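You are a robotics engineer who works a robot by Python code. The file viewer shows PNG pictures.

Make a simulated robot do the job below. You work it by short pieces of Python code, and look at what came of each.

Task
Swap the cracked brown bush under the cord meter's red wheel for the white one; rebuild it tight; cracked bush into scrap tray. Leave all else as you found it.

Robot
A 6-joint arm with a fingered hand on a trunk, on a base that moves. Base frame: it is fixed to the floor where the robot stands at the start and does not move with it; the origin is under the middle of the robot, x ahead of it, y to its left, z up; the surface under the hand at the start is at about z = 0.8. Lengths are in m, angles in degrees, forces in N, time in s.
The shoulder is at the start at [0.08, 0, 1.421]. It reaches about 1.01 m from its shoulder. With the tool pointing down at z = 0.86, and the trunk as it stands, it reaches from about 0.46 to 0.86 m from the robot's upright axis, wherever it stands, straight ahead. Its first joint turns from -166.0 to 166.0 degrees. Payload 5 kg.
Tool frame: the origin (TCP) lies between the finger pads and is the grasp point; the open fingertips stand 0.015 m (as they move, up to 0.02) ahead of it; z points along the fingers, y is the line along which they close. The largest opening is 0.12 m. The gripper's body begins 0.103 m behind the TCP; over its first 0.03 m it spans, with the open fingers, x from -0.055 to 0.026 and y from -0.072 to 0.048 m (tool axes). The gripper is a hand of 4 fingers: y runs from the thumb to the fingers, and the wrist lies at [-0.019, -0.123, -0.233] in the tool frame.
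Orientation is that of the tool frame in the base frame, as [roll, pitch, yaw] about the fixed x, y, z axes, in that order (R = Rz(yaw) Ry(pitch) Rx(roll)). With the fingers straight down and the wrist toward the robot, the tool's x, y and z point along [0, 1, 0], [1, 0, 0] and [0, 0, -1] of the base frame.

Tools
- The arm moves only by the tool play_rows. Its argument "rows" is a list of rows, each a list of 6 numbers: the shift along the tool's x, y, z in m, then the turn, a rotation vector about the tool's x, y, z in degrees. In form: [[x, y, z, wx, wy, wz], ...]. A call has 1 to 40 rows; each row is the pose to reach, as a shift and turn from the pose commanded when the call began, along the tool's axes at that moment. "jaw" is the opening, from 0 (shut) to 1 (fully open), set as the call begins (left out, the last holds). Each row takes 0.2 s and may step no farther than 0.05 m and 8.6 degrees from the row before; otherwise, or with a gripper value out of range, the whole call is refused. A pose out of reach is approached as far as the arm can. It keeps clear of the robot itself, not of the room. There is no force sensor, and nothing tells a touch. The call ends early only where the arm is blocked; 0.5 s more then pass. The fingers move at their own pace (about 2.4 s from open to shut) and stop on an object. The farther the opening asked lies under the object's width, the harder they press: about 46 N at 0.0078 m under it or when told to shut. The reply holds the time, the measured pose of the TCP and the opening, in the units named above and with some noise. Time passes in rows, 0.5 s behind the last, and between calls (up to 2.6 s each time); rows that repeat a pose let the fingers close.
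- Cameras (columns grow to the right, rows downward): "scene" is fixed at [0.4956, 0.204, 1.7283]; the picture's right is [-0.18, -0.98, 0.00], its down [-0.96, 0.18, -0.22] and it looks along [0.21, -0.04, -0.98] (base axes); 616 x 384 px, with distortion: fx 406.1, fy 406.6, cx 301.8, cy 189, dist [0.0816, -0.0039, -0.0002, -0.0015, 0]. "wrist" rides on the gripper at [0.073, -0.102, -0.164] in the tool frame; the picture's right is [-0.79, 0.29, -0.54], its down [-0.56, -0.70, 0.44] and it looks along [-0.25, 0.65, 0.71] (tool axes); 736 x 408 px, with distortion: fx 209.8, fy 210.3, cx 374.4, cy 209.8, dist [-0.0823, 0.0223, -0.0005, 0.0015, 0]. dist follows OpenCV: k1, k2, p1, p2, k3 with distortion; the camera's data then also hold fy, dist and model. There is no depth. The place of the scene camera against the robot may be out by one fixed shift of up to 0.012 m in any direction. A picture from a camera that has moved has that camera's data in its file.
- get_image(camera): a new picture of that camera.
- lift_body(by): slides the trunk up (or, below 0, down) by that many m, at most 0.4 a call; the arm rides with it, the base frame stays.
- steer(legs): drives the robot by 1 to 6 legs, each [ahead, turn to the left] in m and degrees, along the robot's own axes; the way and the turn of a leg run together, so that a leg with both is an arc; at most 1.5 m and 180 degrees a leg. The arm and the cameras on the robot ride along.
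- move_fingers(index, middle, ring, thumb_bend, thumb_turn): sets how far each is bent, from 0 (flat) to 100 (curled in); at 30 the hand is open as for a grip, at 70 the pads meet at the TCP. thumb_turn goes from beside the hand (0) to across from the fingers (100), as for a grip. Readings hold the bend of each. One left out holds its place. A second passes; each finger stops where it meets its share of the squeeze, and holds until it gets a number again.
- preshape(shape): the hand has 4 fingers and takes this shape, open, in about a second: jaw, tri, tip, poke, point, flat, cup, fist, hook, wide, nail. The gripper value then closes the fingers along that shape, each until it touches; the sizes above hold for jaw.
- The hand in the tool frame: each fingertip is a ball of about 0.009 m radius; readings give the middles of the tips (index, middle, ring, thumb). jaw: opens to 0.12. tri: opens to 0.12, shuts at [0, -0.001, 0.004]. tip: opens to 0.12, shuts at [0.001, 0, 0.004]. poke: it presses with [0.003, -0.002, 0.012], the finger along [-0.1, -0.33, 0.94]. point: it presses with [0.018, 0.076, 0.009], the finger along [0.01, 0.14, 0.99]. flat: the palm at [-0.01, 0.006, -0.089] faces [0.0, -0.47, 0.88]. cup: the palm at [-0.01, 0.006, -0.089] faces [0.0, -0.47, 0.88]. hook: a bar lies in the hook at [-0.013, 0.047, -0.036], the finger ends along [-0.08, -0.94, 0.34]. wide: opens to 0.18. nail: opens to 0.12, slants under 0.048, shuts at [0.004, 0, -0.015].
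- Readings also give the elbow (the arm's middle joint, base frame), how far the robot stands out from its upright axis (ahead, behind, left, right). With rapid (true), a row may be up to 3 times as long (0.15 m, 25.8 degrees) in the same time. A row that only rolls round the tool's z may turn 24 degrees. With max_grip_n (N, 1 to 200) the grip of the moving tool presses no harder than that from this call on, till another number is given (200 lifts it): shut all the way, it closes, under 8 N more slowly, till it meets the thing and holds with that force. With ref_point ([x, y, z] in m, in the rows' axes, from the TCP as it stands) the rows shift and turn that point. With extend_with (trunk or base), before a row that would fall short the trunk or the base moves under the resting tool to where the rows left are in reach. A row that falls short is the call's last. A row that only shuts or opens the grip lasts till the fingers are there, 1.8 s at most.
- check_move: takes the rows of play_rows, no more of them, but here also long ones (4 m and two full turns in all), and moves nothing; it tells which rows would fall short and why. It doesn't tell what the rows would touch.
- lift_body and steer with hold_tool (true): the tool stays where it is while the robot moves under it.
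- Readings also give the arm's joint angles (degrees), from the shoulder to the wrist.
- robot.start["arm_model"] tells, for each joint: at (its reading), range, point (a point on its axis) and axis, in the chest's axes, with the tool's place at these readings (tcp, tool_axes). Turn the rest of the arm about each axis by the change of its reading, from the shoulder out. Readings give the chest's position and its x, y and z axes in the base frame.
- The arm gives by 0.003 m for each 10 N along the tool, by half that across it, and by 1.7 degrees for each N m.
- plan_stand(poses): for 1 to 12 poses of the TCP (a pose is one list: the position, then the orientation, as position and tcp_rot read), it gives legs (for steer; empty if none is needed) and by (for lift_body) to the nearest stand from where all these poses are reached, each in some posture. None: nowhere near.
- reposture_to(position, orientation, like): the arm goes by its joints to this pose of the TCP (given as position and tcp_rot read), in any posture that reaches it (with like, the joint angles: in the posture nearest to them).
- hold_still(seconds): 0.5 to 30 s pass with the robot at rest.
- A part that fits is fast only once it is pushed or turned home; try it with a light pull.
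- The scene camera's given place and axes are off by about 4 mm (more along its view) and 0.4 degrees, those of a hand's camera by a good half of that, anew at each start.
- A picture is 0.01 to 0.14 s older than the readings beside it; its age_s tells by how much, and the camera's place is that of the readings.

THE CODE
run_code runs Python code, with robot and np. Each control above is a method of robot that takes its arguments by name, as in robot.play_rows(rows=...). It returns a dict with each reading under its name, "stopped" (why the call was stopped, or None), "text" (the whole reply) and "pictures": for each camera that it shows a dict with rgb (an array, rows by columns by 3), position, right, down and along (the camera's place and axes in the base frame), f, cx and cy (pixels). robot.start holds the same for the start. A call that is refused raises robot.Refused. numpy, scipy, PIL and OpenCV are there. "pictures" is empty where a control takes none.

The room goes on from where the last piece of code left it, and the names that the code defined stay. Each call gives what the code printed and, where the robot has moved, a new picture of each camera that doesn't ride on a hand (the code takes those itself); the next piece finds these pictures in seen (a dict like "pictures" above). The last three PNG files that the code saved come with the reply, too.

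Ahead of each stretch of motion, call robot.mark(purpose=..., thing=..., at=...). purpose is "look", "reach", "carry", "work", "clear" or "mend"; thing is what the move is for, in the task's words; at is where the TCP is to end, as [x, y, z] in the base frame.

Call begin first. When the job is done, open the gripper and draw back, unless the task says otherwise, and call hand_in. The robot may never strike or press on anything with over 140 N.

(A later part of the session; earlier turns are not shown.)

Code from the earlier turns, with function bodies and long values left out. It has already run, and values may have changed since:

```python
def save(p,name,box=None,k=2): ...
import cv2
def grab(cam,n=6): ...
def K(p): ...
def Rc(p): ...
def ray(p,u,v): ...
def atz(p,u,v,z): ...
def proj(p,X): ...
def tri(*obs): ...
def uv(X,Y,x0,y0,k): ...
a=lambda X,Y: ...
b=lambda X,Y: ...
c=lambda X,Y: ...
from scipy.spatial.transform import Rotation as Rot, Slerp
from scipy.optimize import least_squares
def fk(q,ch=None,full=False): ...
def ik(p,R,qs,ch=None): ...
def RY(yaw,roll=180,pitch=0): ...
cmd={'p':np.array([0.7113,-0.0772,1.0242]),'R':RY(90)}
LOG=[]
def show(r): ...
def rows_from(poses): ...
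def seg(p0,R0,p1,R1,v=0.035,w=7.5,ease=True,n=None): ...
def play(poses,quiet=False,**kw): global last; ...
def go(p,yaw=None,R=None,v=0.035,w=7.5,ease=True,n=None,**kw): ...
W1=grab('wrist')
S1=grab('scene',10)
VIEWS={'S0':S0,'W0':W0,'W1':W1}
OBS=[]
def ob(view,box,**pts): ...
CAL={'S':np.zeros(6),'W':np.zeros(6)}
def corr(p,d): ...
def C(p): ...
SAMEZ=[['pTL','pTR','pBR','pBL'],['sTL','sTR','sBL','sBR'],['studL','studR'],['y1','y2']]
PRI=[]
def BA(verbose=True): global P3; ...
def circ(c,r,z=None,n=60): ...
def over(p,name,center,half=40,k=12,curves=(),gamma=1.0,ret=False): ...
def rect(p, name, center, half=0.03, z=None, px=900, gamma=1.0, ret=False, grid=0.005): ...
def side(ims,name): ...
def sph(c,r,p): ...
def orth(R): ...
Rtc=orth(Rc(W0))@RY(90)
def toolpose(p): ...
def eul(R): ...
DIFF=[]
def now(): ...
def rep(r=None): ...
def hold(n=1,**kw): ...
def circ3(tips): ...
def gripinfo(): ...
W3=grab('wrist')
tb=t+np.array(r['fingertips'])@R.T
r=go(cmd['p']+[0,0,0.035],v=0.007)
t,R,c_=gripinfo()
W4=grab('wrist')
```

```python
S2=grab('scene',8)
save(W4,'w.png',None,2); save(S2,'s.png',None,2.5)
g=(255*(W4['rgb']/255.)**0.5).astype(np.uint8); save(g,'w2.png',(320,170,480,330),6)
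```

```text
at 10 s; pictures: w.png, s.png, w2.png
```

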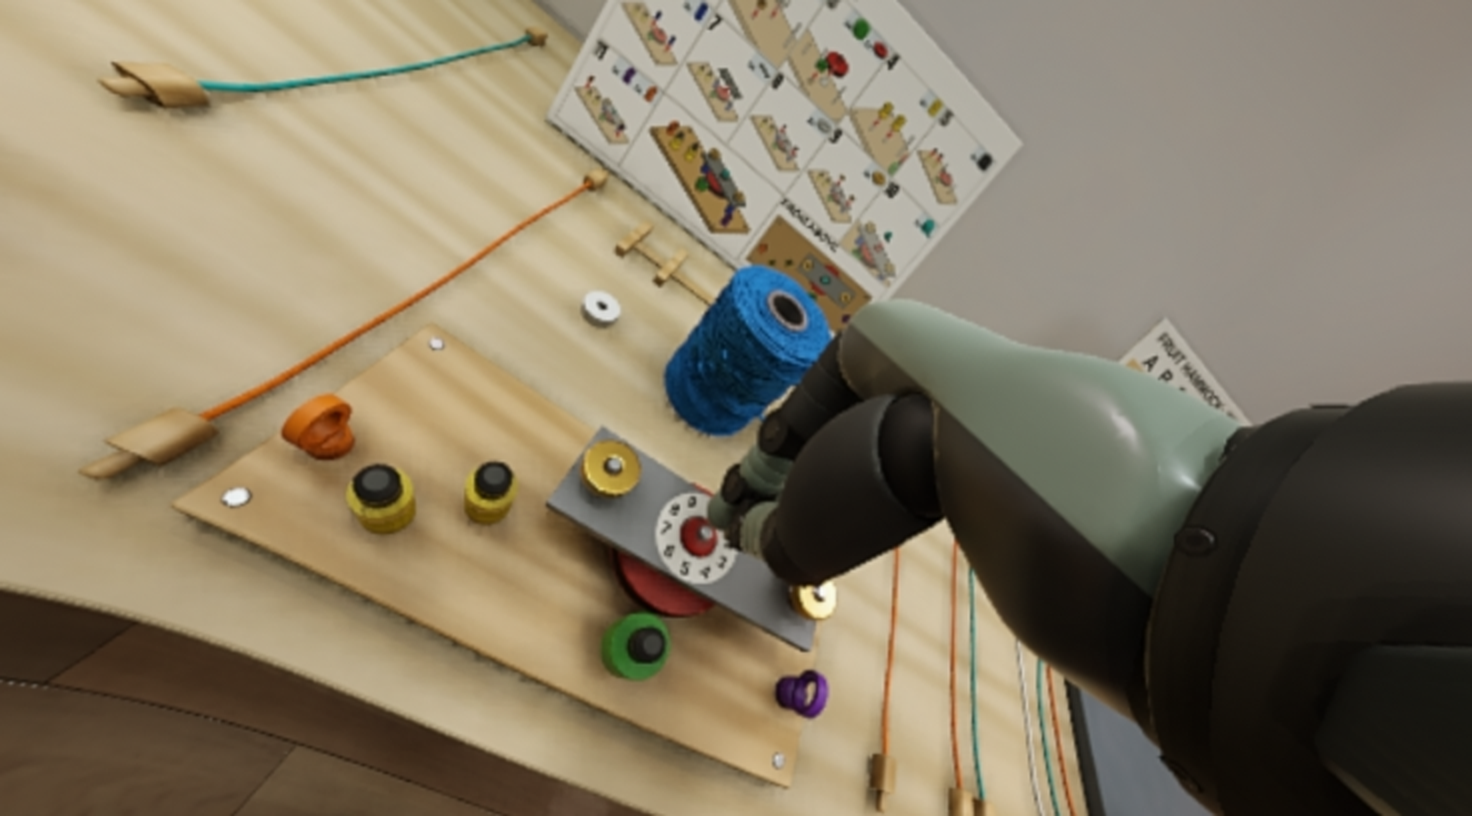

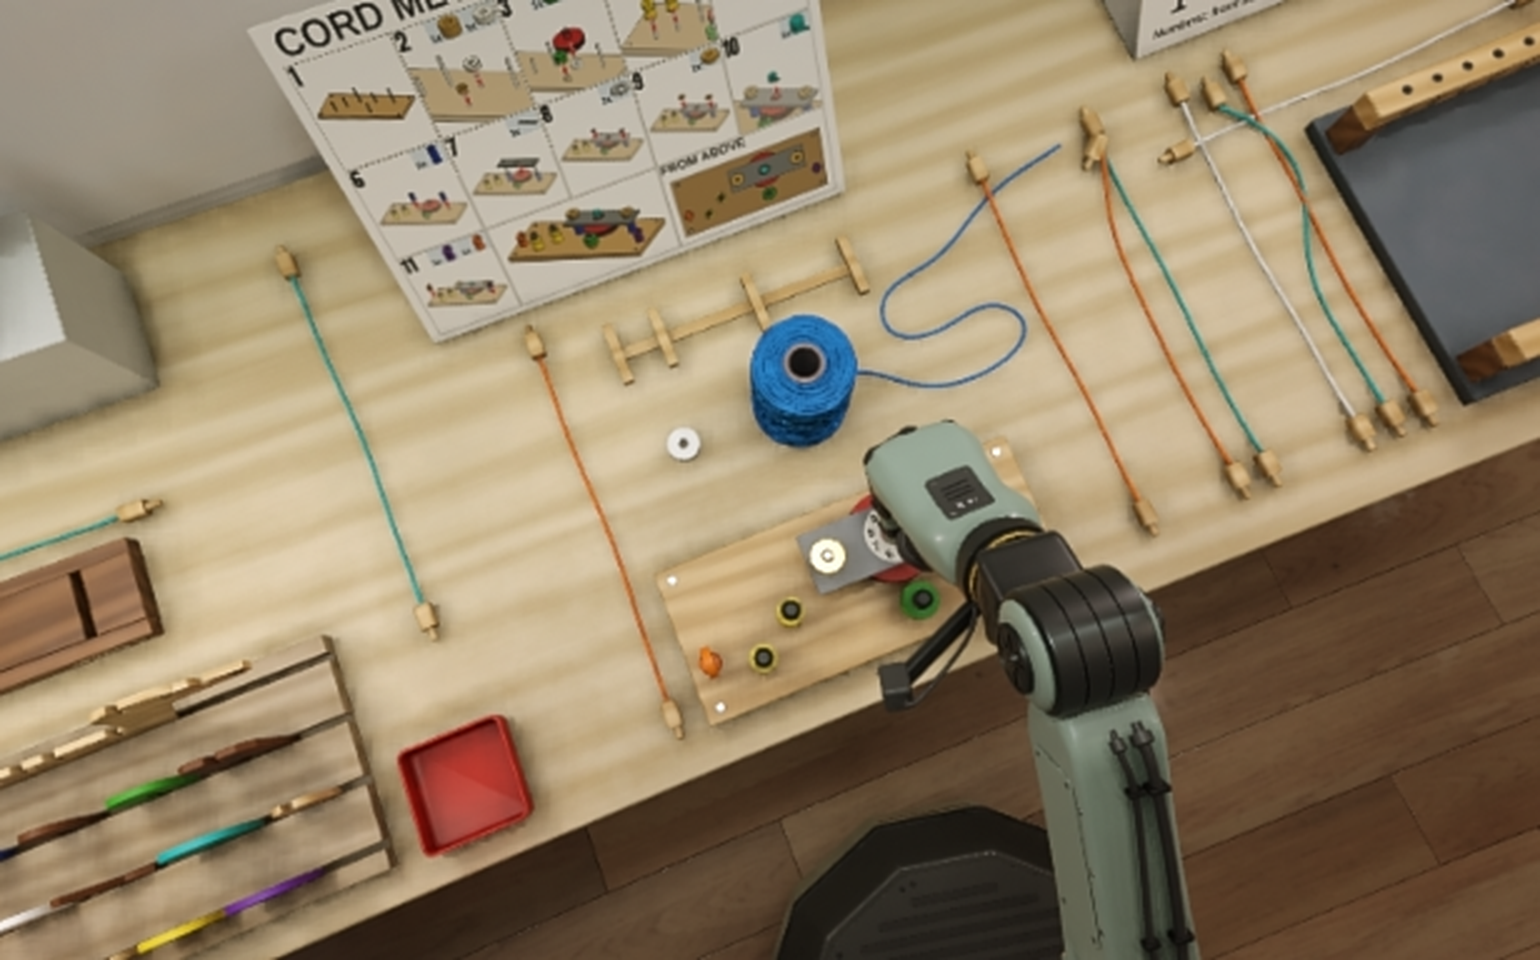

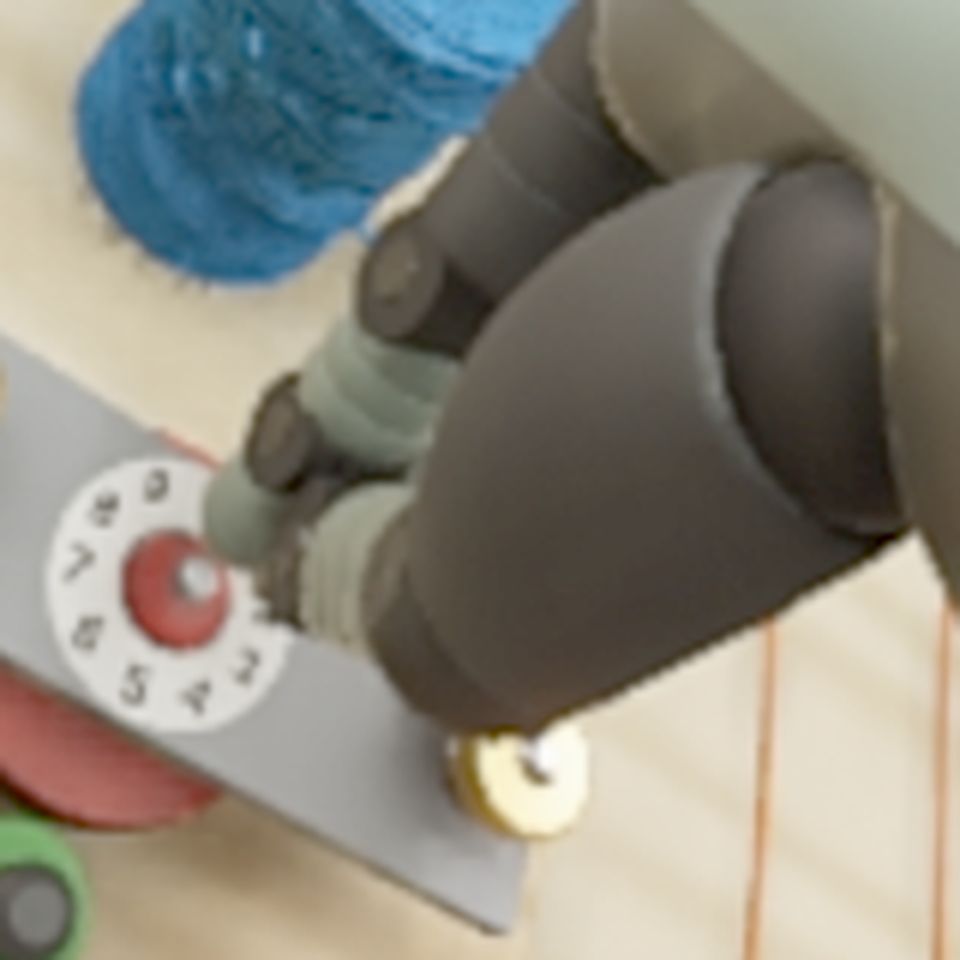

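```python
from scipy.ndimage import gaussian_filter1d
def path(wps,v=0.03,w=7.0,blend=0.02,ramp=0.35):
    """flowing path from the commanded pose through waypoints [(p,R),...]"""
    P=[cmd['p']]+[np.array(p,float) for p,R in wps]; Rs=[cmd['R']]+[R for p,R in wps]
    L=[max(np.linalg.norm(P[i+1]-P[i])/v,np.degrees(Rot.from_matrix(Rs[i].T@Rs[i+1]).magnitude())/w,1e-6) for i in range(len(wps))]
    S_=np.r_[0,np.cumsum(L)]; N=600; ss=np.linspace(0,S_[-1],N)
    PP=np.stack([np.interp(ss,S_,np.array(P)[:,k]) for k in range(3)],1)
    sg=max(1e-3,blend/v/2/(S_[-1]/N)); pad=min(N-1,int(4*sg)+1)
    E=np.r_[2*PP[0]-PP[pad:0:-1],PP,2*PP[-1]-PP[-2:-pad-2:-1]]; PP=gaussian_filter1d(E,sg,axis=0)[pad:pad+N]
    PP[0]=P[0];PP[-1]=P[-1]
    sl=Slerp(S_,Rot.from_matrix(np.array(Rs)))
    n=int(np.ceil(S_[-1]+2)); 
    sp=np.ones(n); k=min(3,n//2)
    for i in range(k): sp[i]=sp[n-1-i]=ramp+(1-ramp)*i/k
    while sp.sum()<S_[-1]: sp=np.r_[sp[:len(sp)//2],1,sp[len(sp)//2:]]
    tt=np.minimum(np.cumsum(sp)/sp.sum()*S_[-1],S_[-1])
    out=[(np.array([np.interp(s_,ss,PP[:,k]) for k in range(3)]),sl(s_).as_matrix()) for s_ in tt]
    out[-1]=(P[-1].copy(),Rs[-1].copy()); return out
def RT(R,x=0,y=0,z=0): return R@Rot.from_rotvec([x,y,z],degrees=True).as_matrix()
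def chk(poses):
    r=robot.check_move(rows=rows_from(poses)); print(len(poses),r['text'][:400])
Rl=RT(RY(110),y=-28)
ps=path([([0.622,0.13,0.926],RY(103)),([0.66,0.29,0.915],RT(RY(107),y=-15)),([0.68,0.39,0.85],Rl)],v=0.022,w=4)
chk(ps)
robot.mark(purpose='carry',thing='teal pointer to the free table',at=[0.68,0.39,0.85])
r=play(ps); rep()
S3=grab('scene',8); W5=grab('wrist')
over(S3,'a.png',cmd['p'],30,16,[],gamma=0.7); save(W5,'w.png',None,2)
```

```text
19 every row is in reach
fingertips at the last pose, as now bent (base frame): [[0.667, 0.394, 0.847], [0.697, 0.384, 0.849], [0.673, 0.395, 0.935], [0.673, 0.385, 0.851]]
t 14.0 stop None pos [0.6784, 0.3898, 0.8509] rot [-179.8, 28.0, 110.2] w 0.0 bend [73.0, 70.0, 100.0, 73.0, 100.0] 
  tips [[0.0088, -0.0041, 0.0006], [-0.0104, 0.0064, 0.0044], [-0.0332, -0.005, -0.0779], [-0.0019, 0.0011, -0.001]] 
  q [-43.9, 39.9, 0.0, 45.3, -41.2, -62.8, 26.3] chest [-0.001, 0.0004, 1.4196] cmd [0.68 0.39 0.85]
  camTCP [0.6781 0.3913 0.8505] [-179.85   28.12  110.19] err mm [-1.9  1.3  0.5]
a.png box (174, 180, 16)
at 14 s; pictures: scene, a.png, w.png
```

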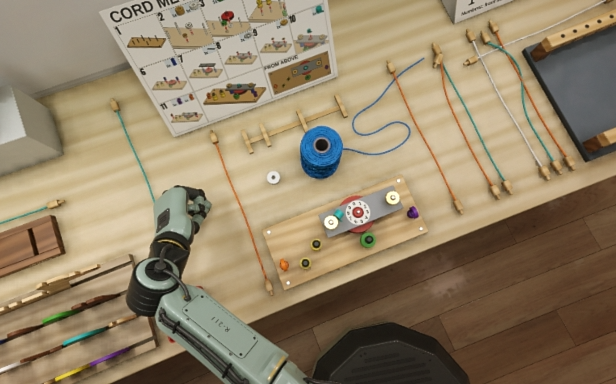

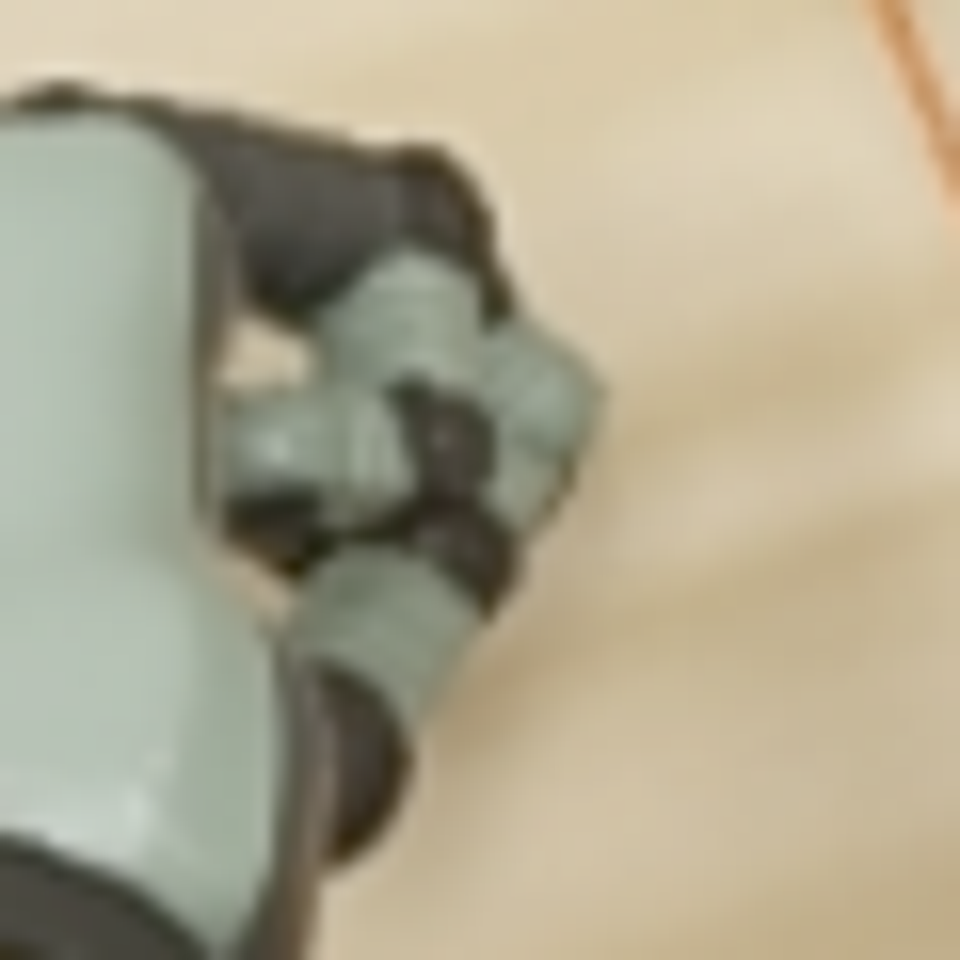

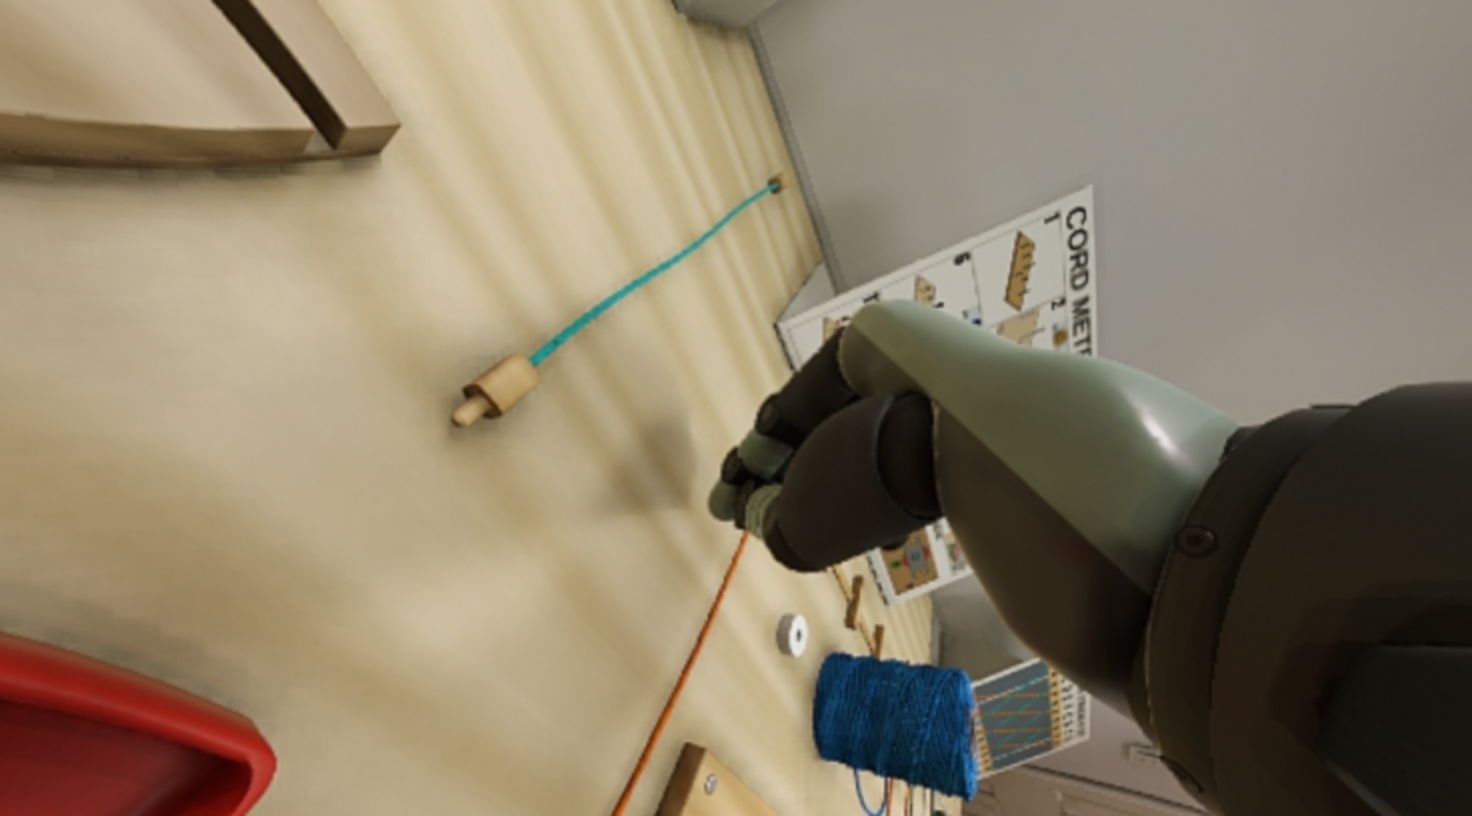

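```python
rect(S3,'a.png',[0.612,0.10,0.87],0.05,px=900,grid=0.01)
over(S3,'b.png',[0.612,0.10,0.87],22,22,[],gamma=0.9)
```

```text
b.png box (321, 192, 22)
at 14 s; pictures: a.png, b.png
```

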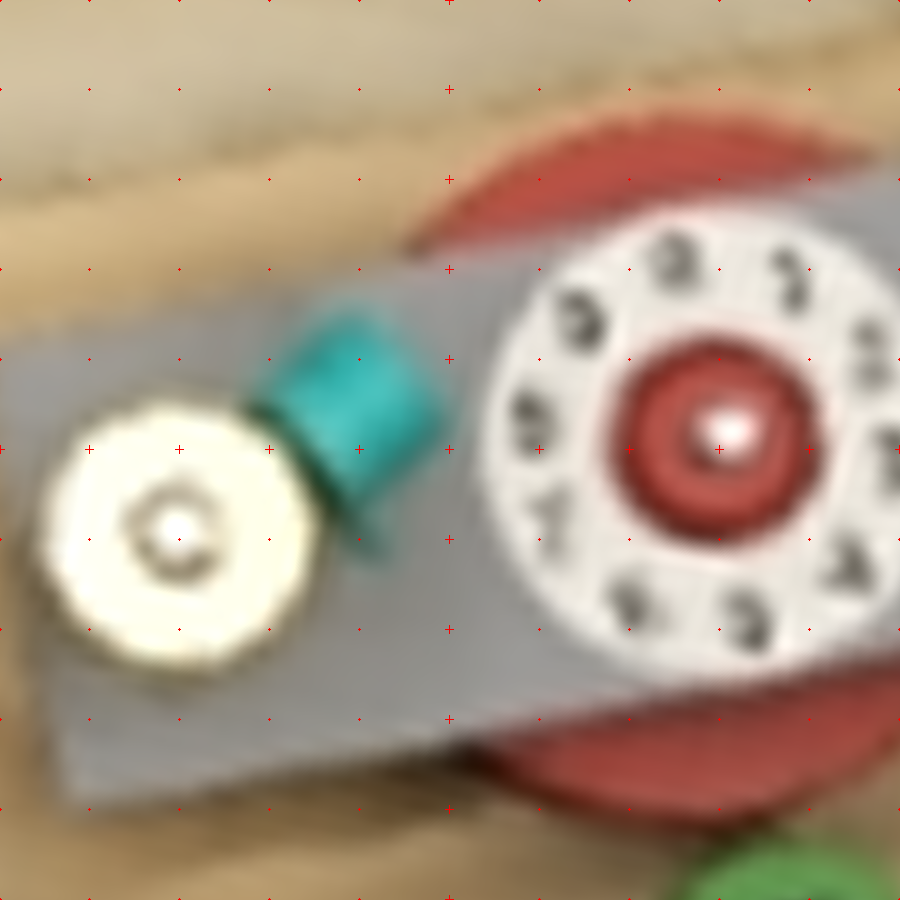

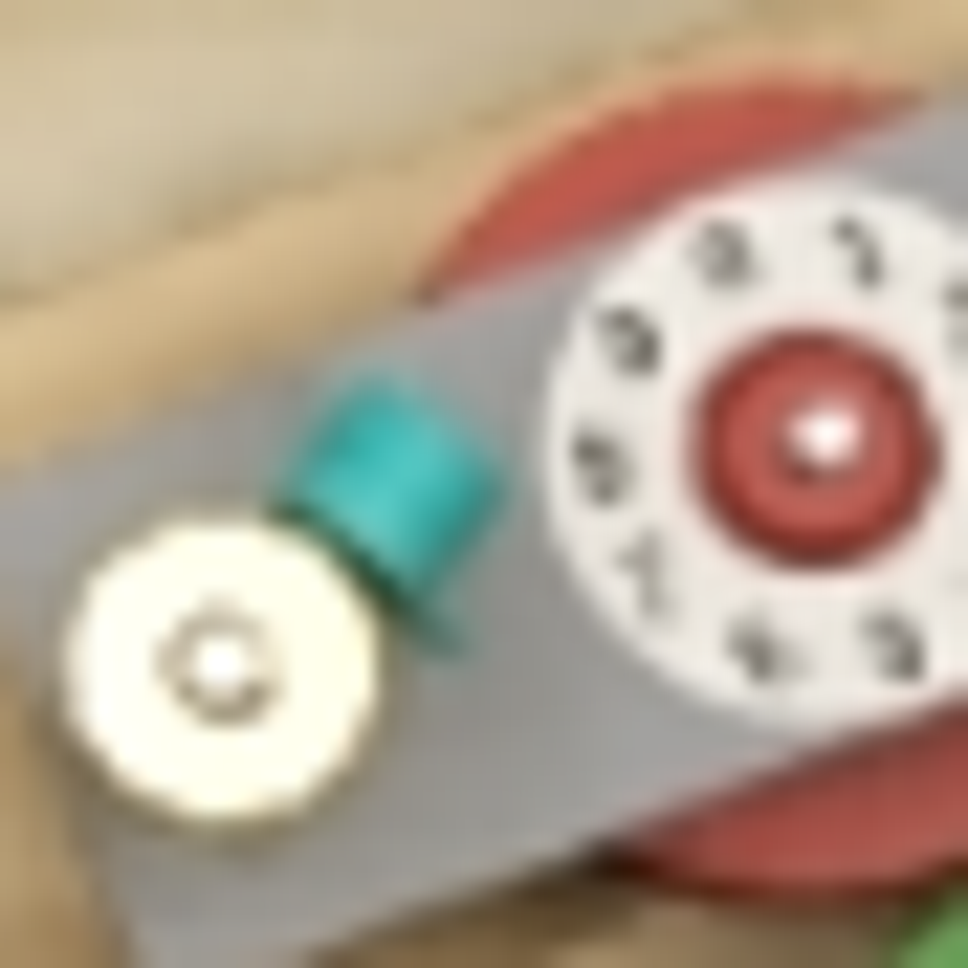

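```python
VIEWS.update(W4=W4,W5=W5)
def patch(p,c,half,res=2e-4,cam=None):
    n=int(round(half/res)); g=np.arange(n,-n-1,-1)*res
    X=np.stack(np.meshgrid(c[0]+g,c[1]+g,indexing='ij'),-1).reshape(-1,2)
    U=proj(cam or C(p),np.c_[X,np.full(len(X),c[2])]).reshape(len(g),len(g),2).astype(np.float32)
    return cv2.remap(p['rgb'],U[...,0],U[...,1],cv2.INTER_CUBIC)
def subpk(M):
    i,j=np.unravel_index(np.argmax(M),M.shape)
    if 0<i<M.shape[0]-1 and 0<j<M.shape[1]-1:
        return i+.5*(M[i-1,j]-M[i+1,j])/(M[i-1,j]-2*M[i,j]+M[i+1,j]),j+.5*(M[i,j-1]-M[i,j+1])/(M[i,j-1]-2*M[i,j]+M[i,j+1]),M[i,j]
    return i,j,0
HALF=dict(sTL=.007,sBL=.007,sBR=.007,sTR=.007,white=.011,spool=.017,y1=.007,y2=.007,gcap=.007)
REF={}
def match(view,name,sr=0.005,res=2e-4):
    rv=REF[name]; o=[o for o in OBS if o[0]==rv and o[1]==name][0]
    c=atz(C(VIEWS[rv]),o[2],o[3],P3[name][2]); h=HALF.get(name,.0055); p=VIEWS[view]
    cam=C(p); cc=(c-cam['position'])@Rc(cam).T
    if cc[2]<0.03 or abs(cc[0]/cc[2])>2.1 or abs(cc[1]/cc[2])>1.2: return None
    u=proj(cam,c)[0]
    if not(8<u[0]<p['rgb'].shape[1]-8 and 8<u[1]<p['rgb'].shape[0]-8): return None
    A=cv2.GaussianBlur(patch(VIEWS[rv],c,h,res),(0,0),2);B=cv2.GaussianBlur(patch(p,c,h+sr,res),(0,0),2)
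    i,j,sc=subpk(cv2.matchTemplate(B,A,cv2.TM_CCOEFF_NORMED)); n=round(sr/res)
    d=np.array([(n-i)*res,(n-j)*res,0]); return proj(cam,c+d)[0],sc,d
def auto(view,names=None,th=0.9,sr=0.005,add=True):
    out=[]
    for n in names or REF:
        if REF[n]==view: continue
        m=match(view,n,sr)
        if m is None: continue
        if m[1]>th:
            out.append(f'{n}:{m[2][0]*1e3:.1f},{m[2][1]*1e3:.1f}({m[1]:.2f})')
            if add:
                OBS[:]=[o for o in OBS if not(o[0]==view and o[1]==n)]; OBS.append((view,n,*m[0]))
    print(view,' '.join(out))
for n in 'sTL sBL sBR white spool y1 y2 gcap'.split(): REF[n]='W1'
REF['sTR']='W0'
# dial digits, from W1
dg=dict(d6=(597,588),d7=(590,497),d8=(627,428),d9=(700,398),d0=(774,415),d5=(654,656),d4=(737,668),d3=(802,628))
ob('W1',(245,215,9),**dg)
for n in dg:
    REF[n]='W1'; o=[o for o in OBS if o[1]==n][0]; P3[n]=atz(C(W1),o[2],o[3],0.8632)
SAMEZ[0]+=list(dg)
for v in ['W0','W2','W4','W5','S0']: auto(v,th=0.85,sr=0.004 if v!='W5' else 0.008)
save(W5,'w.png',(320,290,520,408),7)
```

```text
W0 white:1.4,0.0(0.99) spool:0.5,0.3(0.97) d6:0.8,0.2(0.96) d7:0.5,0.3(0.94) d8:0.7,0.2(0.90) d9:0.6,0.3(0.93) d5:0.6,0.1(0.92) d4:0.6,0.2(0.94) d3:0.7,0.1(0.93)
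W2 sTL:1.3,0.8(0.96) sBL:1.0,0.5(0.98) white:1.2,0.2(0.99) spool:2.3,0.2(0.98) y1:0.8,0.3(0.95) y2:0.9,0.4(0.98) gcap:0.9,0.8(0.93) d6:0.9,0.1(0.94) d7:0.7,0.3(0.93) d8:1.0,0.0(0.90) d9:1.2,-0.0(0.87)
W4 sTL:0.3,0.5(0.95) sBL:-0.2,0.2(0.97) sBR:0.5,-0.8(0.88) white:0.0,-0.3(0.99) spool:1.1,-0.4(0.99) y1:0.0,-0.3(0.97) y2:0.1,-0.0(0.98) gcap:0.1,-0.2(0.97) d6:0.2,-0.6(0.97) d7:-0.0,-0.5(0.96) d8:0.3,-0.6(0.97) d9:0.3,-0.5(0.94) d5:0.1,-0.7(0.95) d4:0.2,-0.6(0.98) d3:0.5,-0.9(0.90)
W5 white:-0.5,1.3(0.97)
S0 sTL:0.6,-0.2(0.86) sBL:0.7,-0.1(0.92) sBR:1.1,0.4(0.96) white:0.9,0.1(0.98) spool:-0.1,0.3(0.98) y1:1.1,1.2(0.86) y2:0.7,0.9(0.86) gcap:1.2,0.8(0.95) sTR:0.2,-0.3(0.97) d6:0.8,0.4(0.95) d7:0.8,0.6(0.94) d8:0.4,0.4(0.95) d9:0.5,0.4(0.96) d5:0.7,0.3(0.90) d4:0.5,0.0(0.96) d3:1.0,0.1(0.92)
at 14 s; pictures: w.png
```

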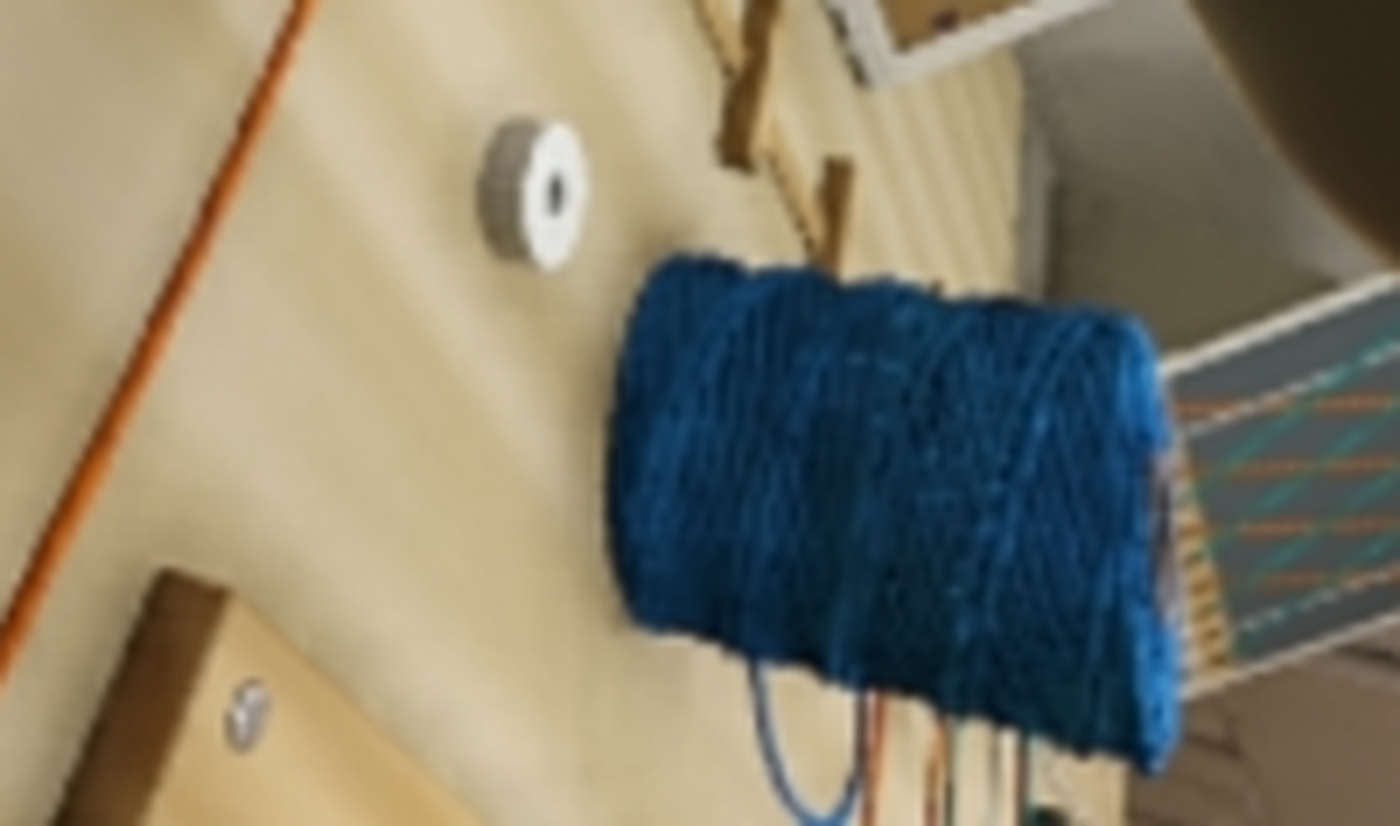

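```python
ob('W5',(320,290,7),sTL=(247,714))
import time
from scipy.sparse import lil_matrix
def BA(verbose=True,sp=5e-4,sa=1.2e-3):
    global P3,DV
    names=sorted({o[1] for o in OBS}); vs=sorted({o[0] for o in OBS}); idx={n:i for i,n in enumerate(names)}
    X0=[P3[n] if n in P3 else tri(*[(C(VIEWS[o[0]]),o[2],o[3]) for o in OBS if o[1]==n])[0] for n in names]
    OV={v:([idx[o[1]] for o in OBS if o[0]==v],np.array([o[2:] for o in OBS if o[0]==v])) for v in vs}
    def unpack(x): return x[:6],x[6:12],x[12:12+6*len(vs)].reshape(-1,6),x[12+6*len(vs):].reshape(-1,3)
    def f(x,parts=False):
        cs,cw,dv,P=unpack(x);res=[];rr={}
        for i,v in enumerate(vs):
            cam=corr(VIEWS[v],(cs if v[0]=='S' else cw)+dv[i]); ii,U=OV[v]
            e=proj(cam,P[ii])-U; res.append(e.ravel()/0.25)
            if parts:
                for j,ee in zip(ii,e): rr[(v,names[j])]=ee
            res.append(dv[i]/([1e-5]*6 if v[0]=='S' else [sp]*3+[sa]*3))
        res.append(cs/np.r_[[.007]*3,[.006]*3]);res.append(cw/np.r_[[.002]*3,[.004]*3])
        for g in SAMEZ:
            g=[idx[n] for n in g if n in idx]; res.append((P[g[1:],2]-P[g[0],2])/3e-4)
        for n,val,sg in PRI: res.append((P[idx[n]]-val)/np.array(sg))
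        return rr if parts else np.concatenate(res)
    r=least_squares(f,np.r_[CAL['S'],CAL['W'],np.zeros(6*len(vs)),np.ravel(X0)],x_scale=1e-3,loss='soft_l1',f_scale=2,max_nfev=25)
    CAL['S'],CAL['W'],dv,P=unpack(r.x); P3=dict(P3); P3.update(zip(names,P)); DV=dict(zip(vs,dv))
    cov=np.linalg.pinv(r.jac.T@r.jac); sd=unpack(np.sqrt(np.diag(cov)))
    if verbose:
        print('cal',CAL,'sdW',np.round(sd[1]*1e3,1),'mount shift in tool mm',np.round(Rtc.T@CAL['W'][:3]*1e3,1))
        for n in names:
            if n[0]!='d': print(n,P3[n],np.round(sd[3][idx[n]]*1e3,1))
        for v in vs: print(v,np.round(DV[v]*1e3,1),end='; ')
        print({k:np.round(v,1) for k,v in f(r.x,True).items() if np.abs(v).max()>0.6})
BA()
cam=C(W5); ct=atz(cam,*uv(228,588,320,290,7),P3['sTL'][2]-0.0005); print('corner top',ct)
d=ray(cam,*uv(163,568,320,290,7)); s_=np.dot(ct[:2]-cam['position'][:2],d[:2])/np.dot(d[:2],d[:2]); print('corner bottom',cam['position']+s_*d)
robot.mark(purpose='mend',thing='teal pointer lying on the plate',at=[0.615,0.111,0.875])
r=robot.preshape(shape='tip'); last=r; show(r)
S4=grab('scene',6); W6=grab('wrist')
over(S4,'a.png',cmd['p'],45,10,[],gamma=0.7); save(W6,'w.png',None,2)
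```

```text
cal {'S': array([ 0.0006, -0.0019,  0.0093,  0.0046,  0.0095, -0.    ]), 'W': array([ 0.0009,  0.0004, -0.0002, -0.0033,  0.0012,  0.0005])} sdW [1.7 1.7 1.7 2.6 2.1 1.8] mount shift in tool mm [-0.9 -0.2 -0.4]
gcap [0.5533 0.0575 0.8612] [1.9 1.5 1.6]
pBL [0.5715 0.1418 0.863 ] [1.9 1.6 1.6]
pBR [ 0.6056 -0.0276  0.8632] [2.  1.5 1.6]
pTL [0.6238 0.1519 0.8632] [2.  1.6 1.6]
pTR [ 0.6569 -0.0168  0.8632] [2.  1.6 1.6]
ptr [0.6128 0.0694 0.8804] [1.9 1.6 1.6]
sBL [0.4969 0.2422 0.8156] [1.9 1.6 1.5]
sBR [ 0.5581 -0.0669  0.8156] [2.  1.5 1.5]
sTL [0.6126 0.266  0.8156] [2.  1.8 1.5]
sTR [ 0.6737 -0.0434  0.8156] [2.1 1.6 1.5]
spool [0.756  0.1218 0.9195] [2.1 1.8 1.7]
studL [0.6004 0.131  0.883 ] [1.9 1.6 1.6]
studR [ 0.6278 -0.0063  0.883 ] [2.  1.5 1.7]
white [0.7359 0.2352 0.8108] [2.2 1.8 1.6]
y1 [0.5648 0.1681 0.859 ] [1.9 1.6 1.9]
y2 [0.5305 0.1987 0.859 ] [1.9 1.6 1.9]
S0 [ 0. -0.  0.  0.  0. -0.]; W0 [ 0.1  0.1 -0.2 -0.   0.5  0.9]; W1 [ 0.2 -0.3 -0.  -0.2 -0.4 -0.4]; W2 [ 0.2  0.5 -0.3  0.4  0.7  0.2]; W4 [-0.5 -0.1  0.5 -0.3 -0.6 -0.6]; W5 [ 0.1 -0.1  0.1 -0.2 -0.   0.1]; {('W1', 'pBR'): array([1.2, 0.2])}
corner top [0.6201 0.2836 0.8151]
corner bottom [0.6198 0.2835 0.8028]
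t 14.9 stop None pos [0.6787, 0.39, 0.8506] rot [179.9, 27.9, 110.1] w 0.1132 bend [31.0, 92.0, 96.0, 33.0, 98.0] 
  tips [[0.0004, 0.0663, 0.0043], [-0.0116, -0.0042, -0.0548], [-0.0336, -0.0092, -0.0666], [-0.001, -0.0614, 0.0052]] 
  q [-43.9, 39.9, 0.0, 45.3, -41.1, -62.7, 26.3] chest [-0.0008, 0.0005, 1.4196] cmd [0.68 0.39 0.85]
a.png box (159, 164, 10)
at 15 s; pictures: scene, a.png, w.png
```

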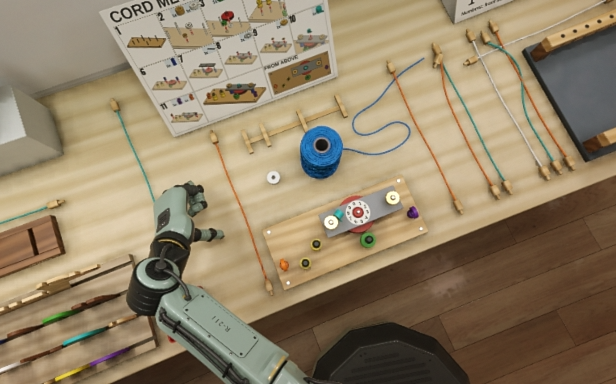

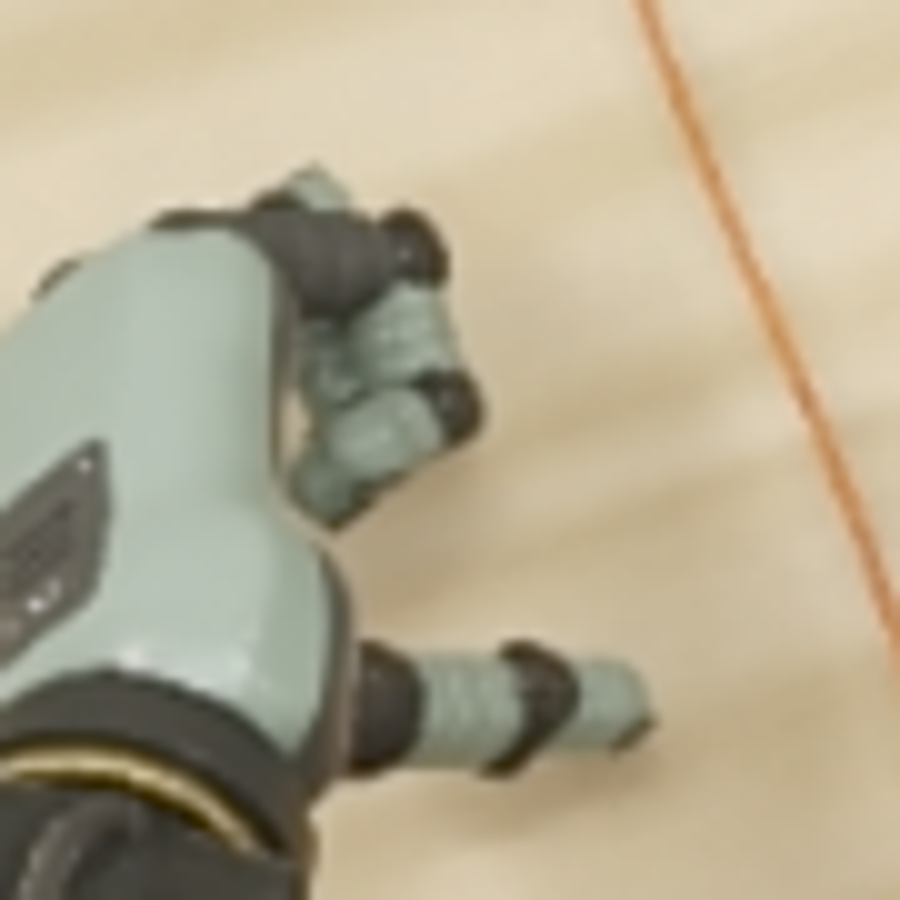

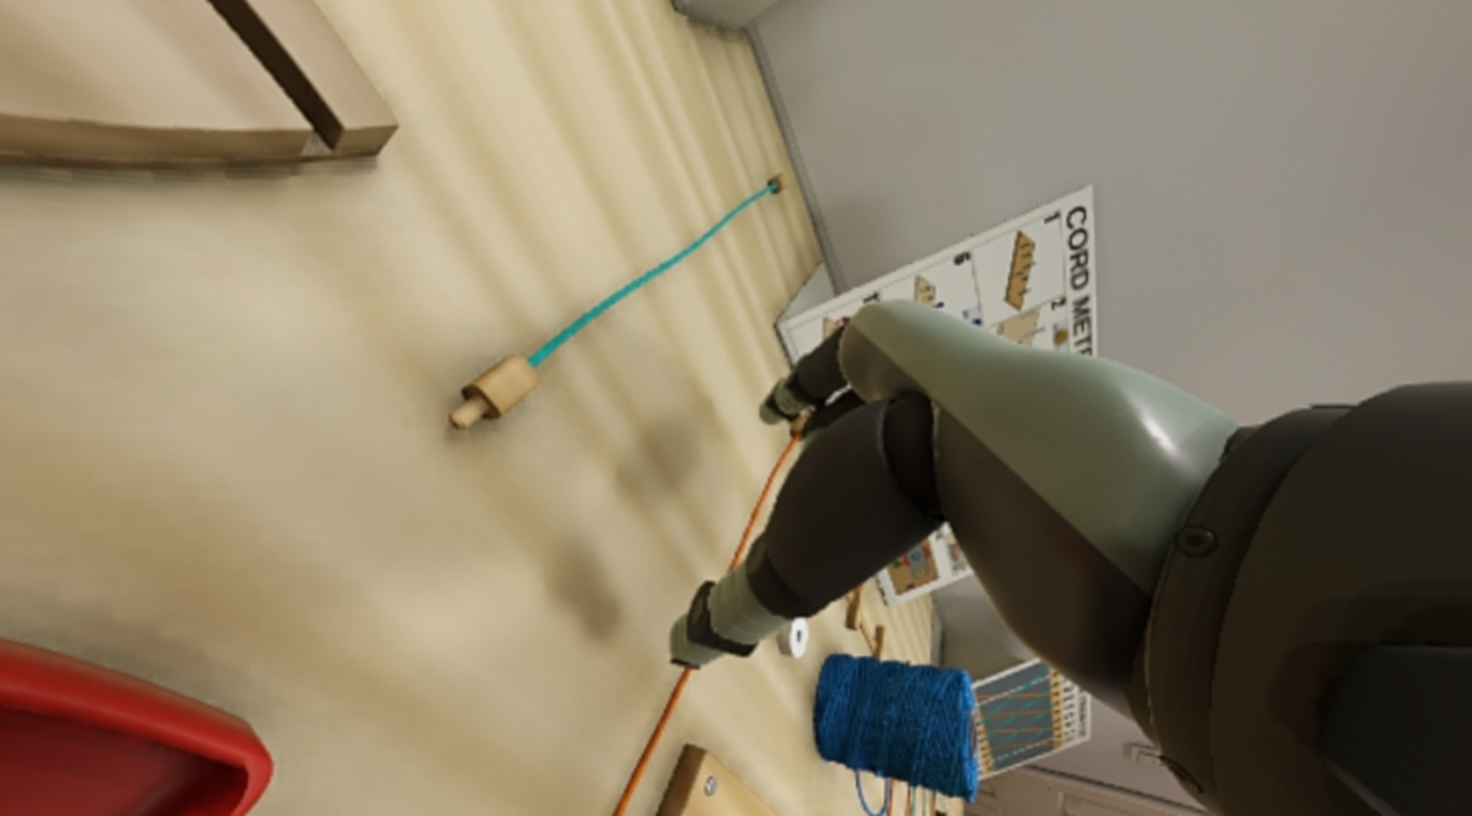

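```python
t,R=now(); cam=C(S4)
def ontool(cam,u,v,t,R,x):
    d=R.T@ray(cam,u,v); o=R.T@(cam['position']-t); return o+d*(x-o[0])/d[0]
for n,(X,Y,x) in dict(ringPIP=(410,250,-0.035),ringDIP=(450,410,-0.034),ringTip=(370,440,-0.034),thumbEnd=(650,715,0),thumbTip=(612,705,0),thumbIP=(535,705,0),thumbMCP=(380,710,0),idx=(315,185,0)).items():
    print(n,ontool(cam,*uv(X,Y,159,164,10),t,R,x))
tb=t+np.array(last['fingertips'])@R.T
side([over(S4,'',tb[3],20,15,[sph(tb[3],.009,S4),sph(tb[2],.009,S4)],gamma=0.7,ret=True),over(W6,'',tb[3],30,10,[sph(tb[3],.009,W6)],gamma=0.7,ret=True),over(W6,'',tb[0],20,15,[sph(tb[0],.009,W6)],gamma=0.7,ret=True)],'a.png')
rect(S4,'b.png',[0.6155,0.111,0.872],0.025,px=800,grid=0.005)
```

```text
ringPIP [-0.035   0.0359 -0.0267]
ringDIP [-0.034  -0.0016 -0.0401]
ringTip [-0.034  -0.0059 -0.0679]
thumbEnd [ 0.     -0.0641  0.0183]
thumbTip [ 0.     -0.0598  0.0079]
thumbIP [ 0.     -0.0557 -0.0157]
thumbMCP [ 0.     -0.0491 -0.0607]
idx [0.     0.0738 0.0046]
 box (199, 214, 15)
 box (317, 289, 10)
 box (366, 188, 15)
at 15 s; pictures: a.png, b.png
```

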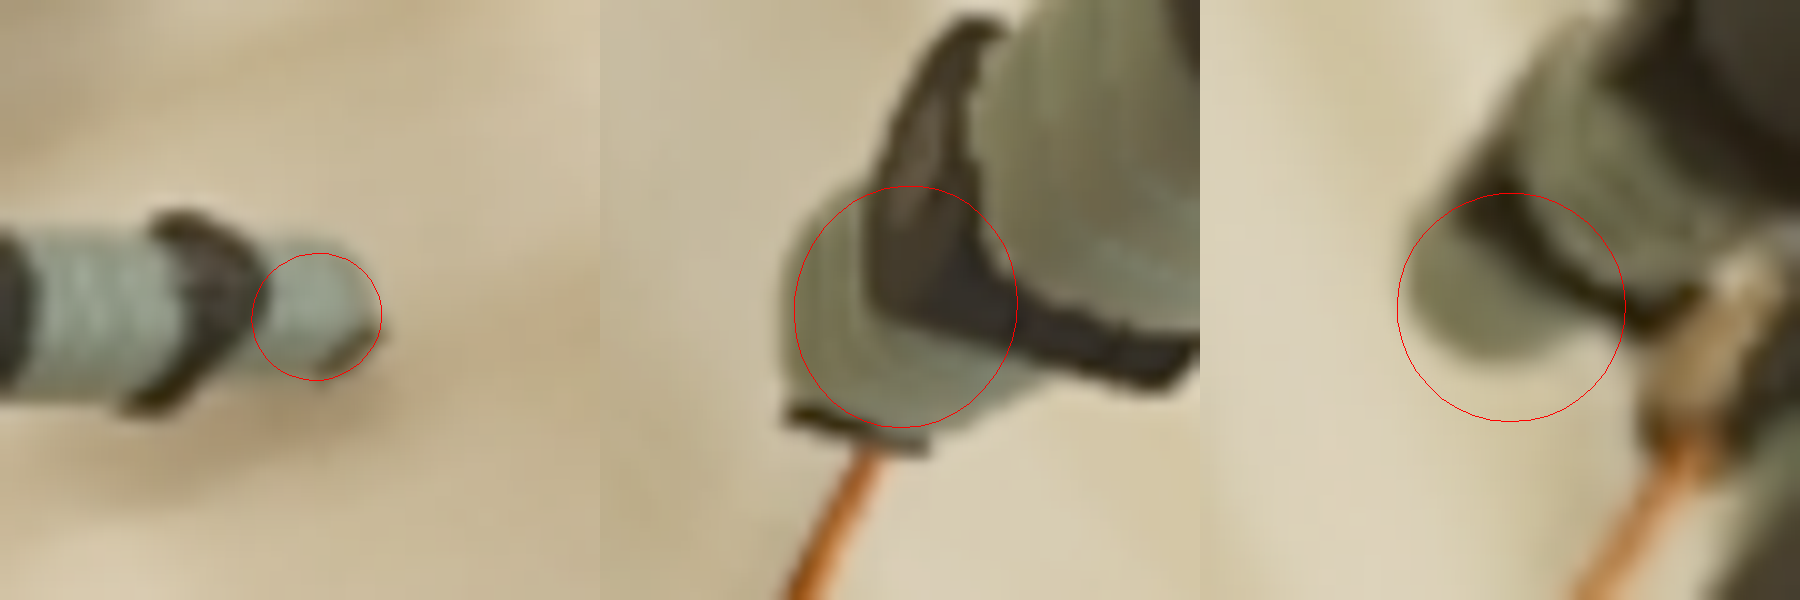

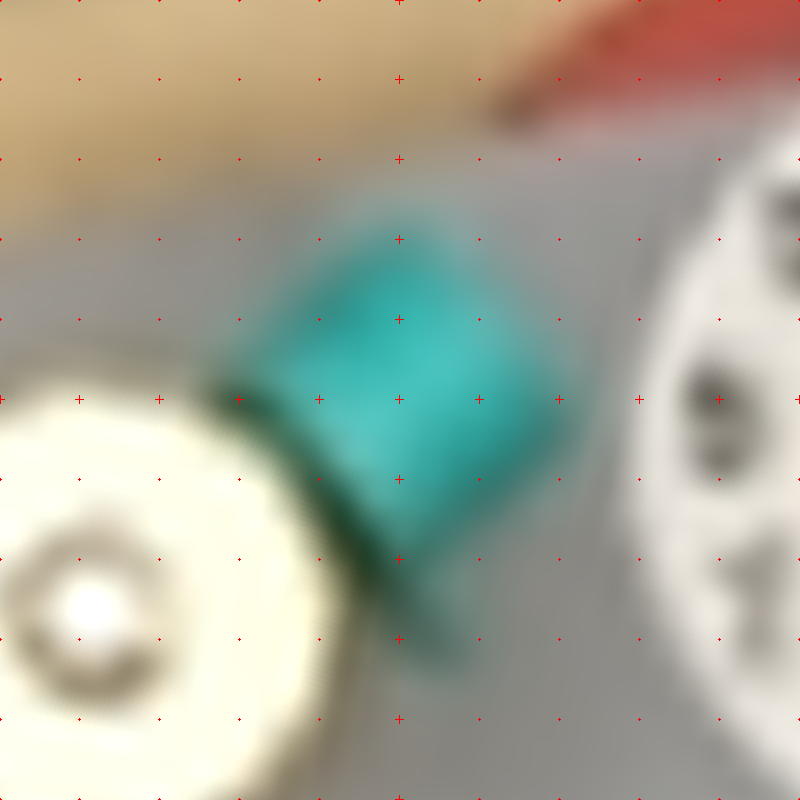

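```python
Rg=RT(RY(130),y=26)
pc=np.array([0.6165,0.1101,0.8732])
pg=pc-Rg@np.array([0,0,0.0048])
ps=path([([0.655,0.30,0.915],RT(RY(116),y=-10)),([0.622,0.13,0.93],Rg),(pg+[0,0,0.03],Rg)],v=0.035,w=7)
chk(ps)
robot.mark(purpose='mend',thing='teal pointer lying on the plate',at=list(map(float,pg)))
r=play(ps,jaw=0.34); t,R=rep()
W7=grab('wrist'); VIEWS['W7']=W7; auto('W7'); 
tb=t+np.array(last['fingertips'])@R.T
over(W7,'a.png',pc,50,10,[sph(tb[0],.009,W7),sph(tb[3],.009,W7),[pc]],gamma=0.7); save(W7,'w.png',None,2)
```

```text
13 every row is in reach
fingertips at the last pose, as now bent (base frame): [[0.668, 0.154, 0.906], [0.636, 0.08, 0.952], [0.649, 0.059, 0.953], [0.566, 0.067, 0.905]]
t 18.0 stop None pos [0.6177, 0.1084, 0.9084] rot [179.9, -26.0, 129.8] w 0.0392 bend [56.0, 93.0, 95.0, 57.0, 100.0] 
  tips [[0.0002, 0.0294, 0.005], [-0.0107, -0.005, -0.0548], [-0.0333, -0.0083, -0.0653], [-0.0004, -0.0301, 0.0043]] 
  q [6.8, 21.4, 0.0, 84.1, 42.8, -92.1, -30.8] chest [-0.0006, -0.0, 1.4196] cmd [0.6179 0.1085 0.9075]
  camTCP [0.6181 0.109  0.9072] [179.9  -26.02 129.93] err mm [ 0.2  0.5 -0.4]
W7 white:0.2,0.4(0.98) gcap:0.3,-0.6(0.91) d6:-0.0,-0.2(0.96) d5:-0.1,-0.4(0.96) d4:-0.2,-0.3(0.95) d3:0.1,-0.4(0.92)
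a.png box (316, 218, 10)
at 18 s; pictures: scene, a.png, w.png
```

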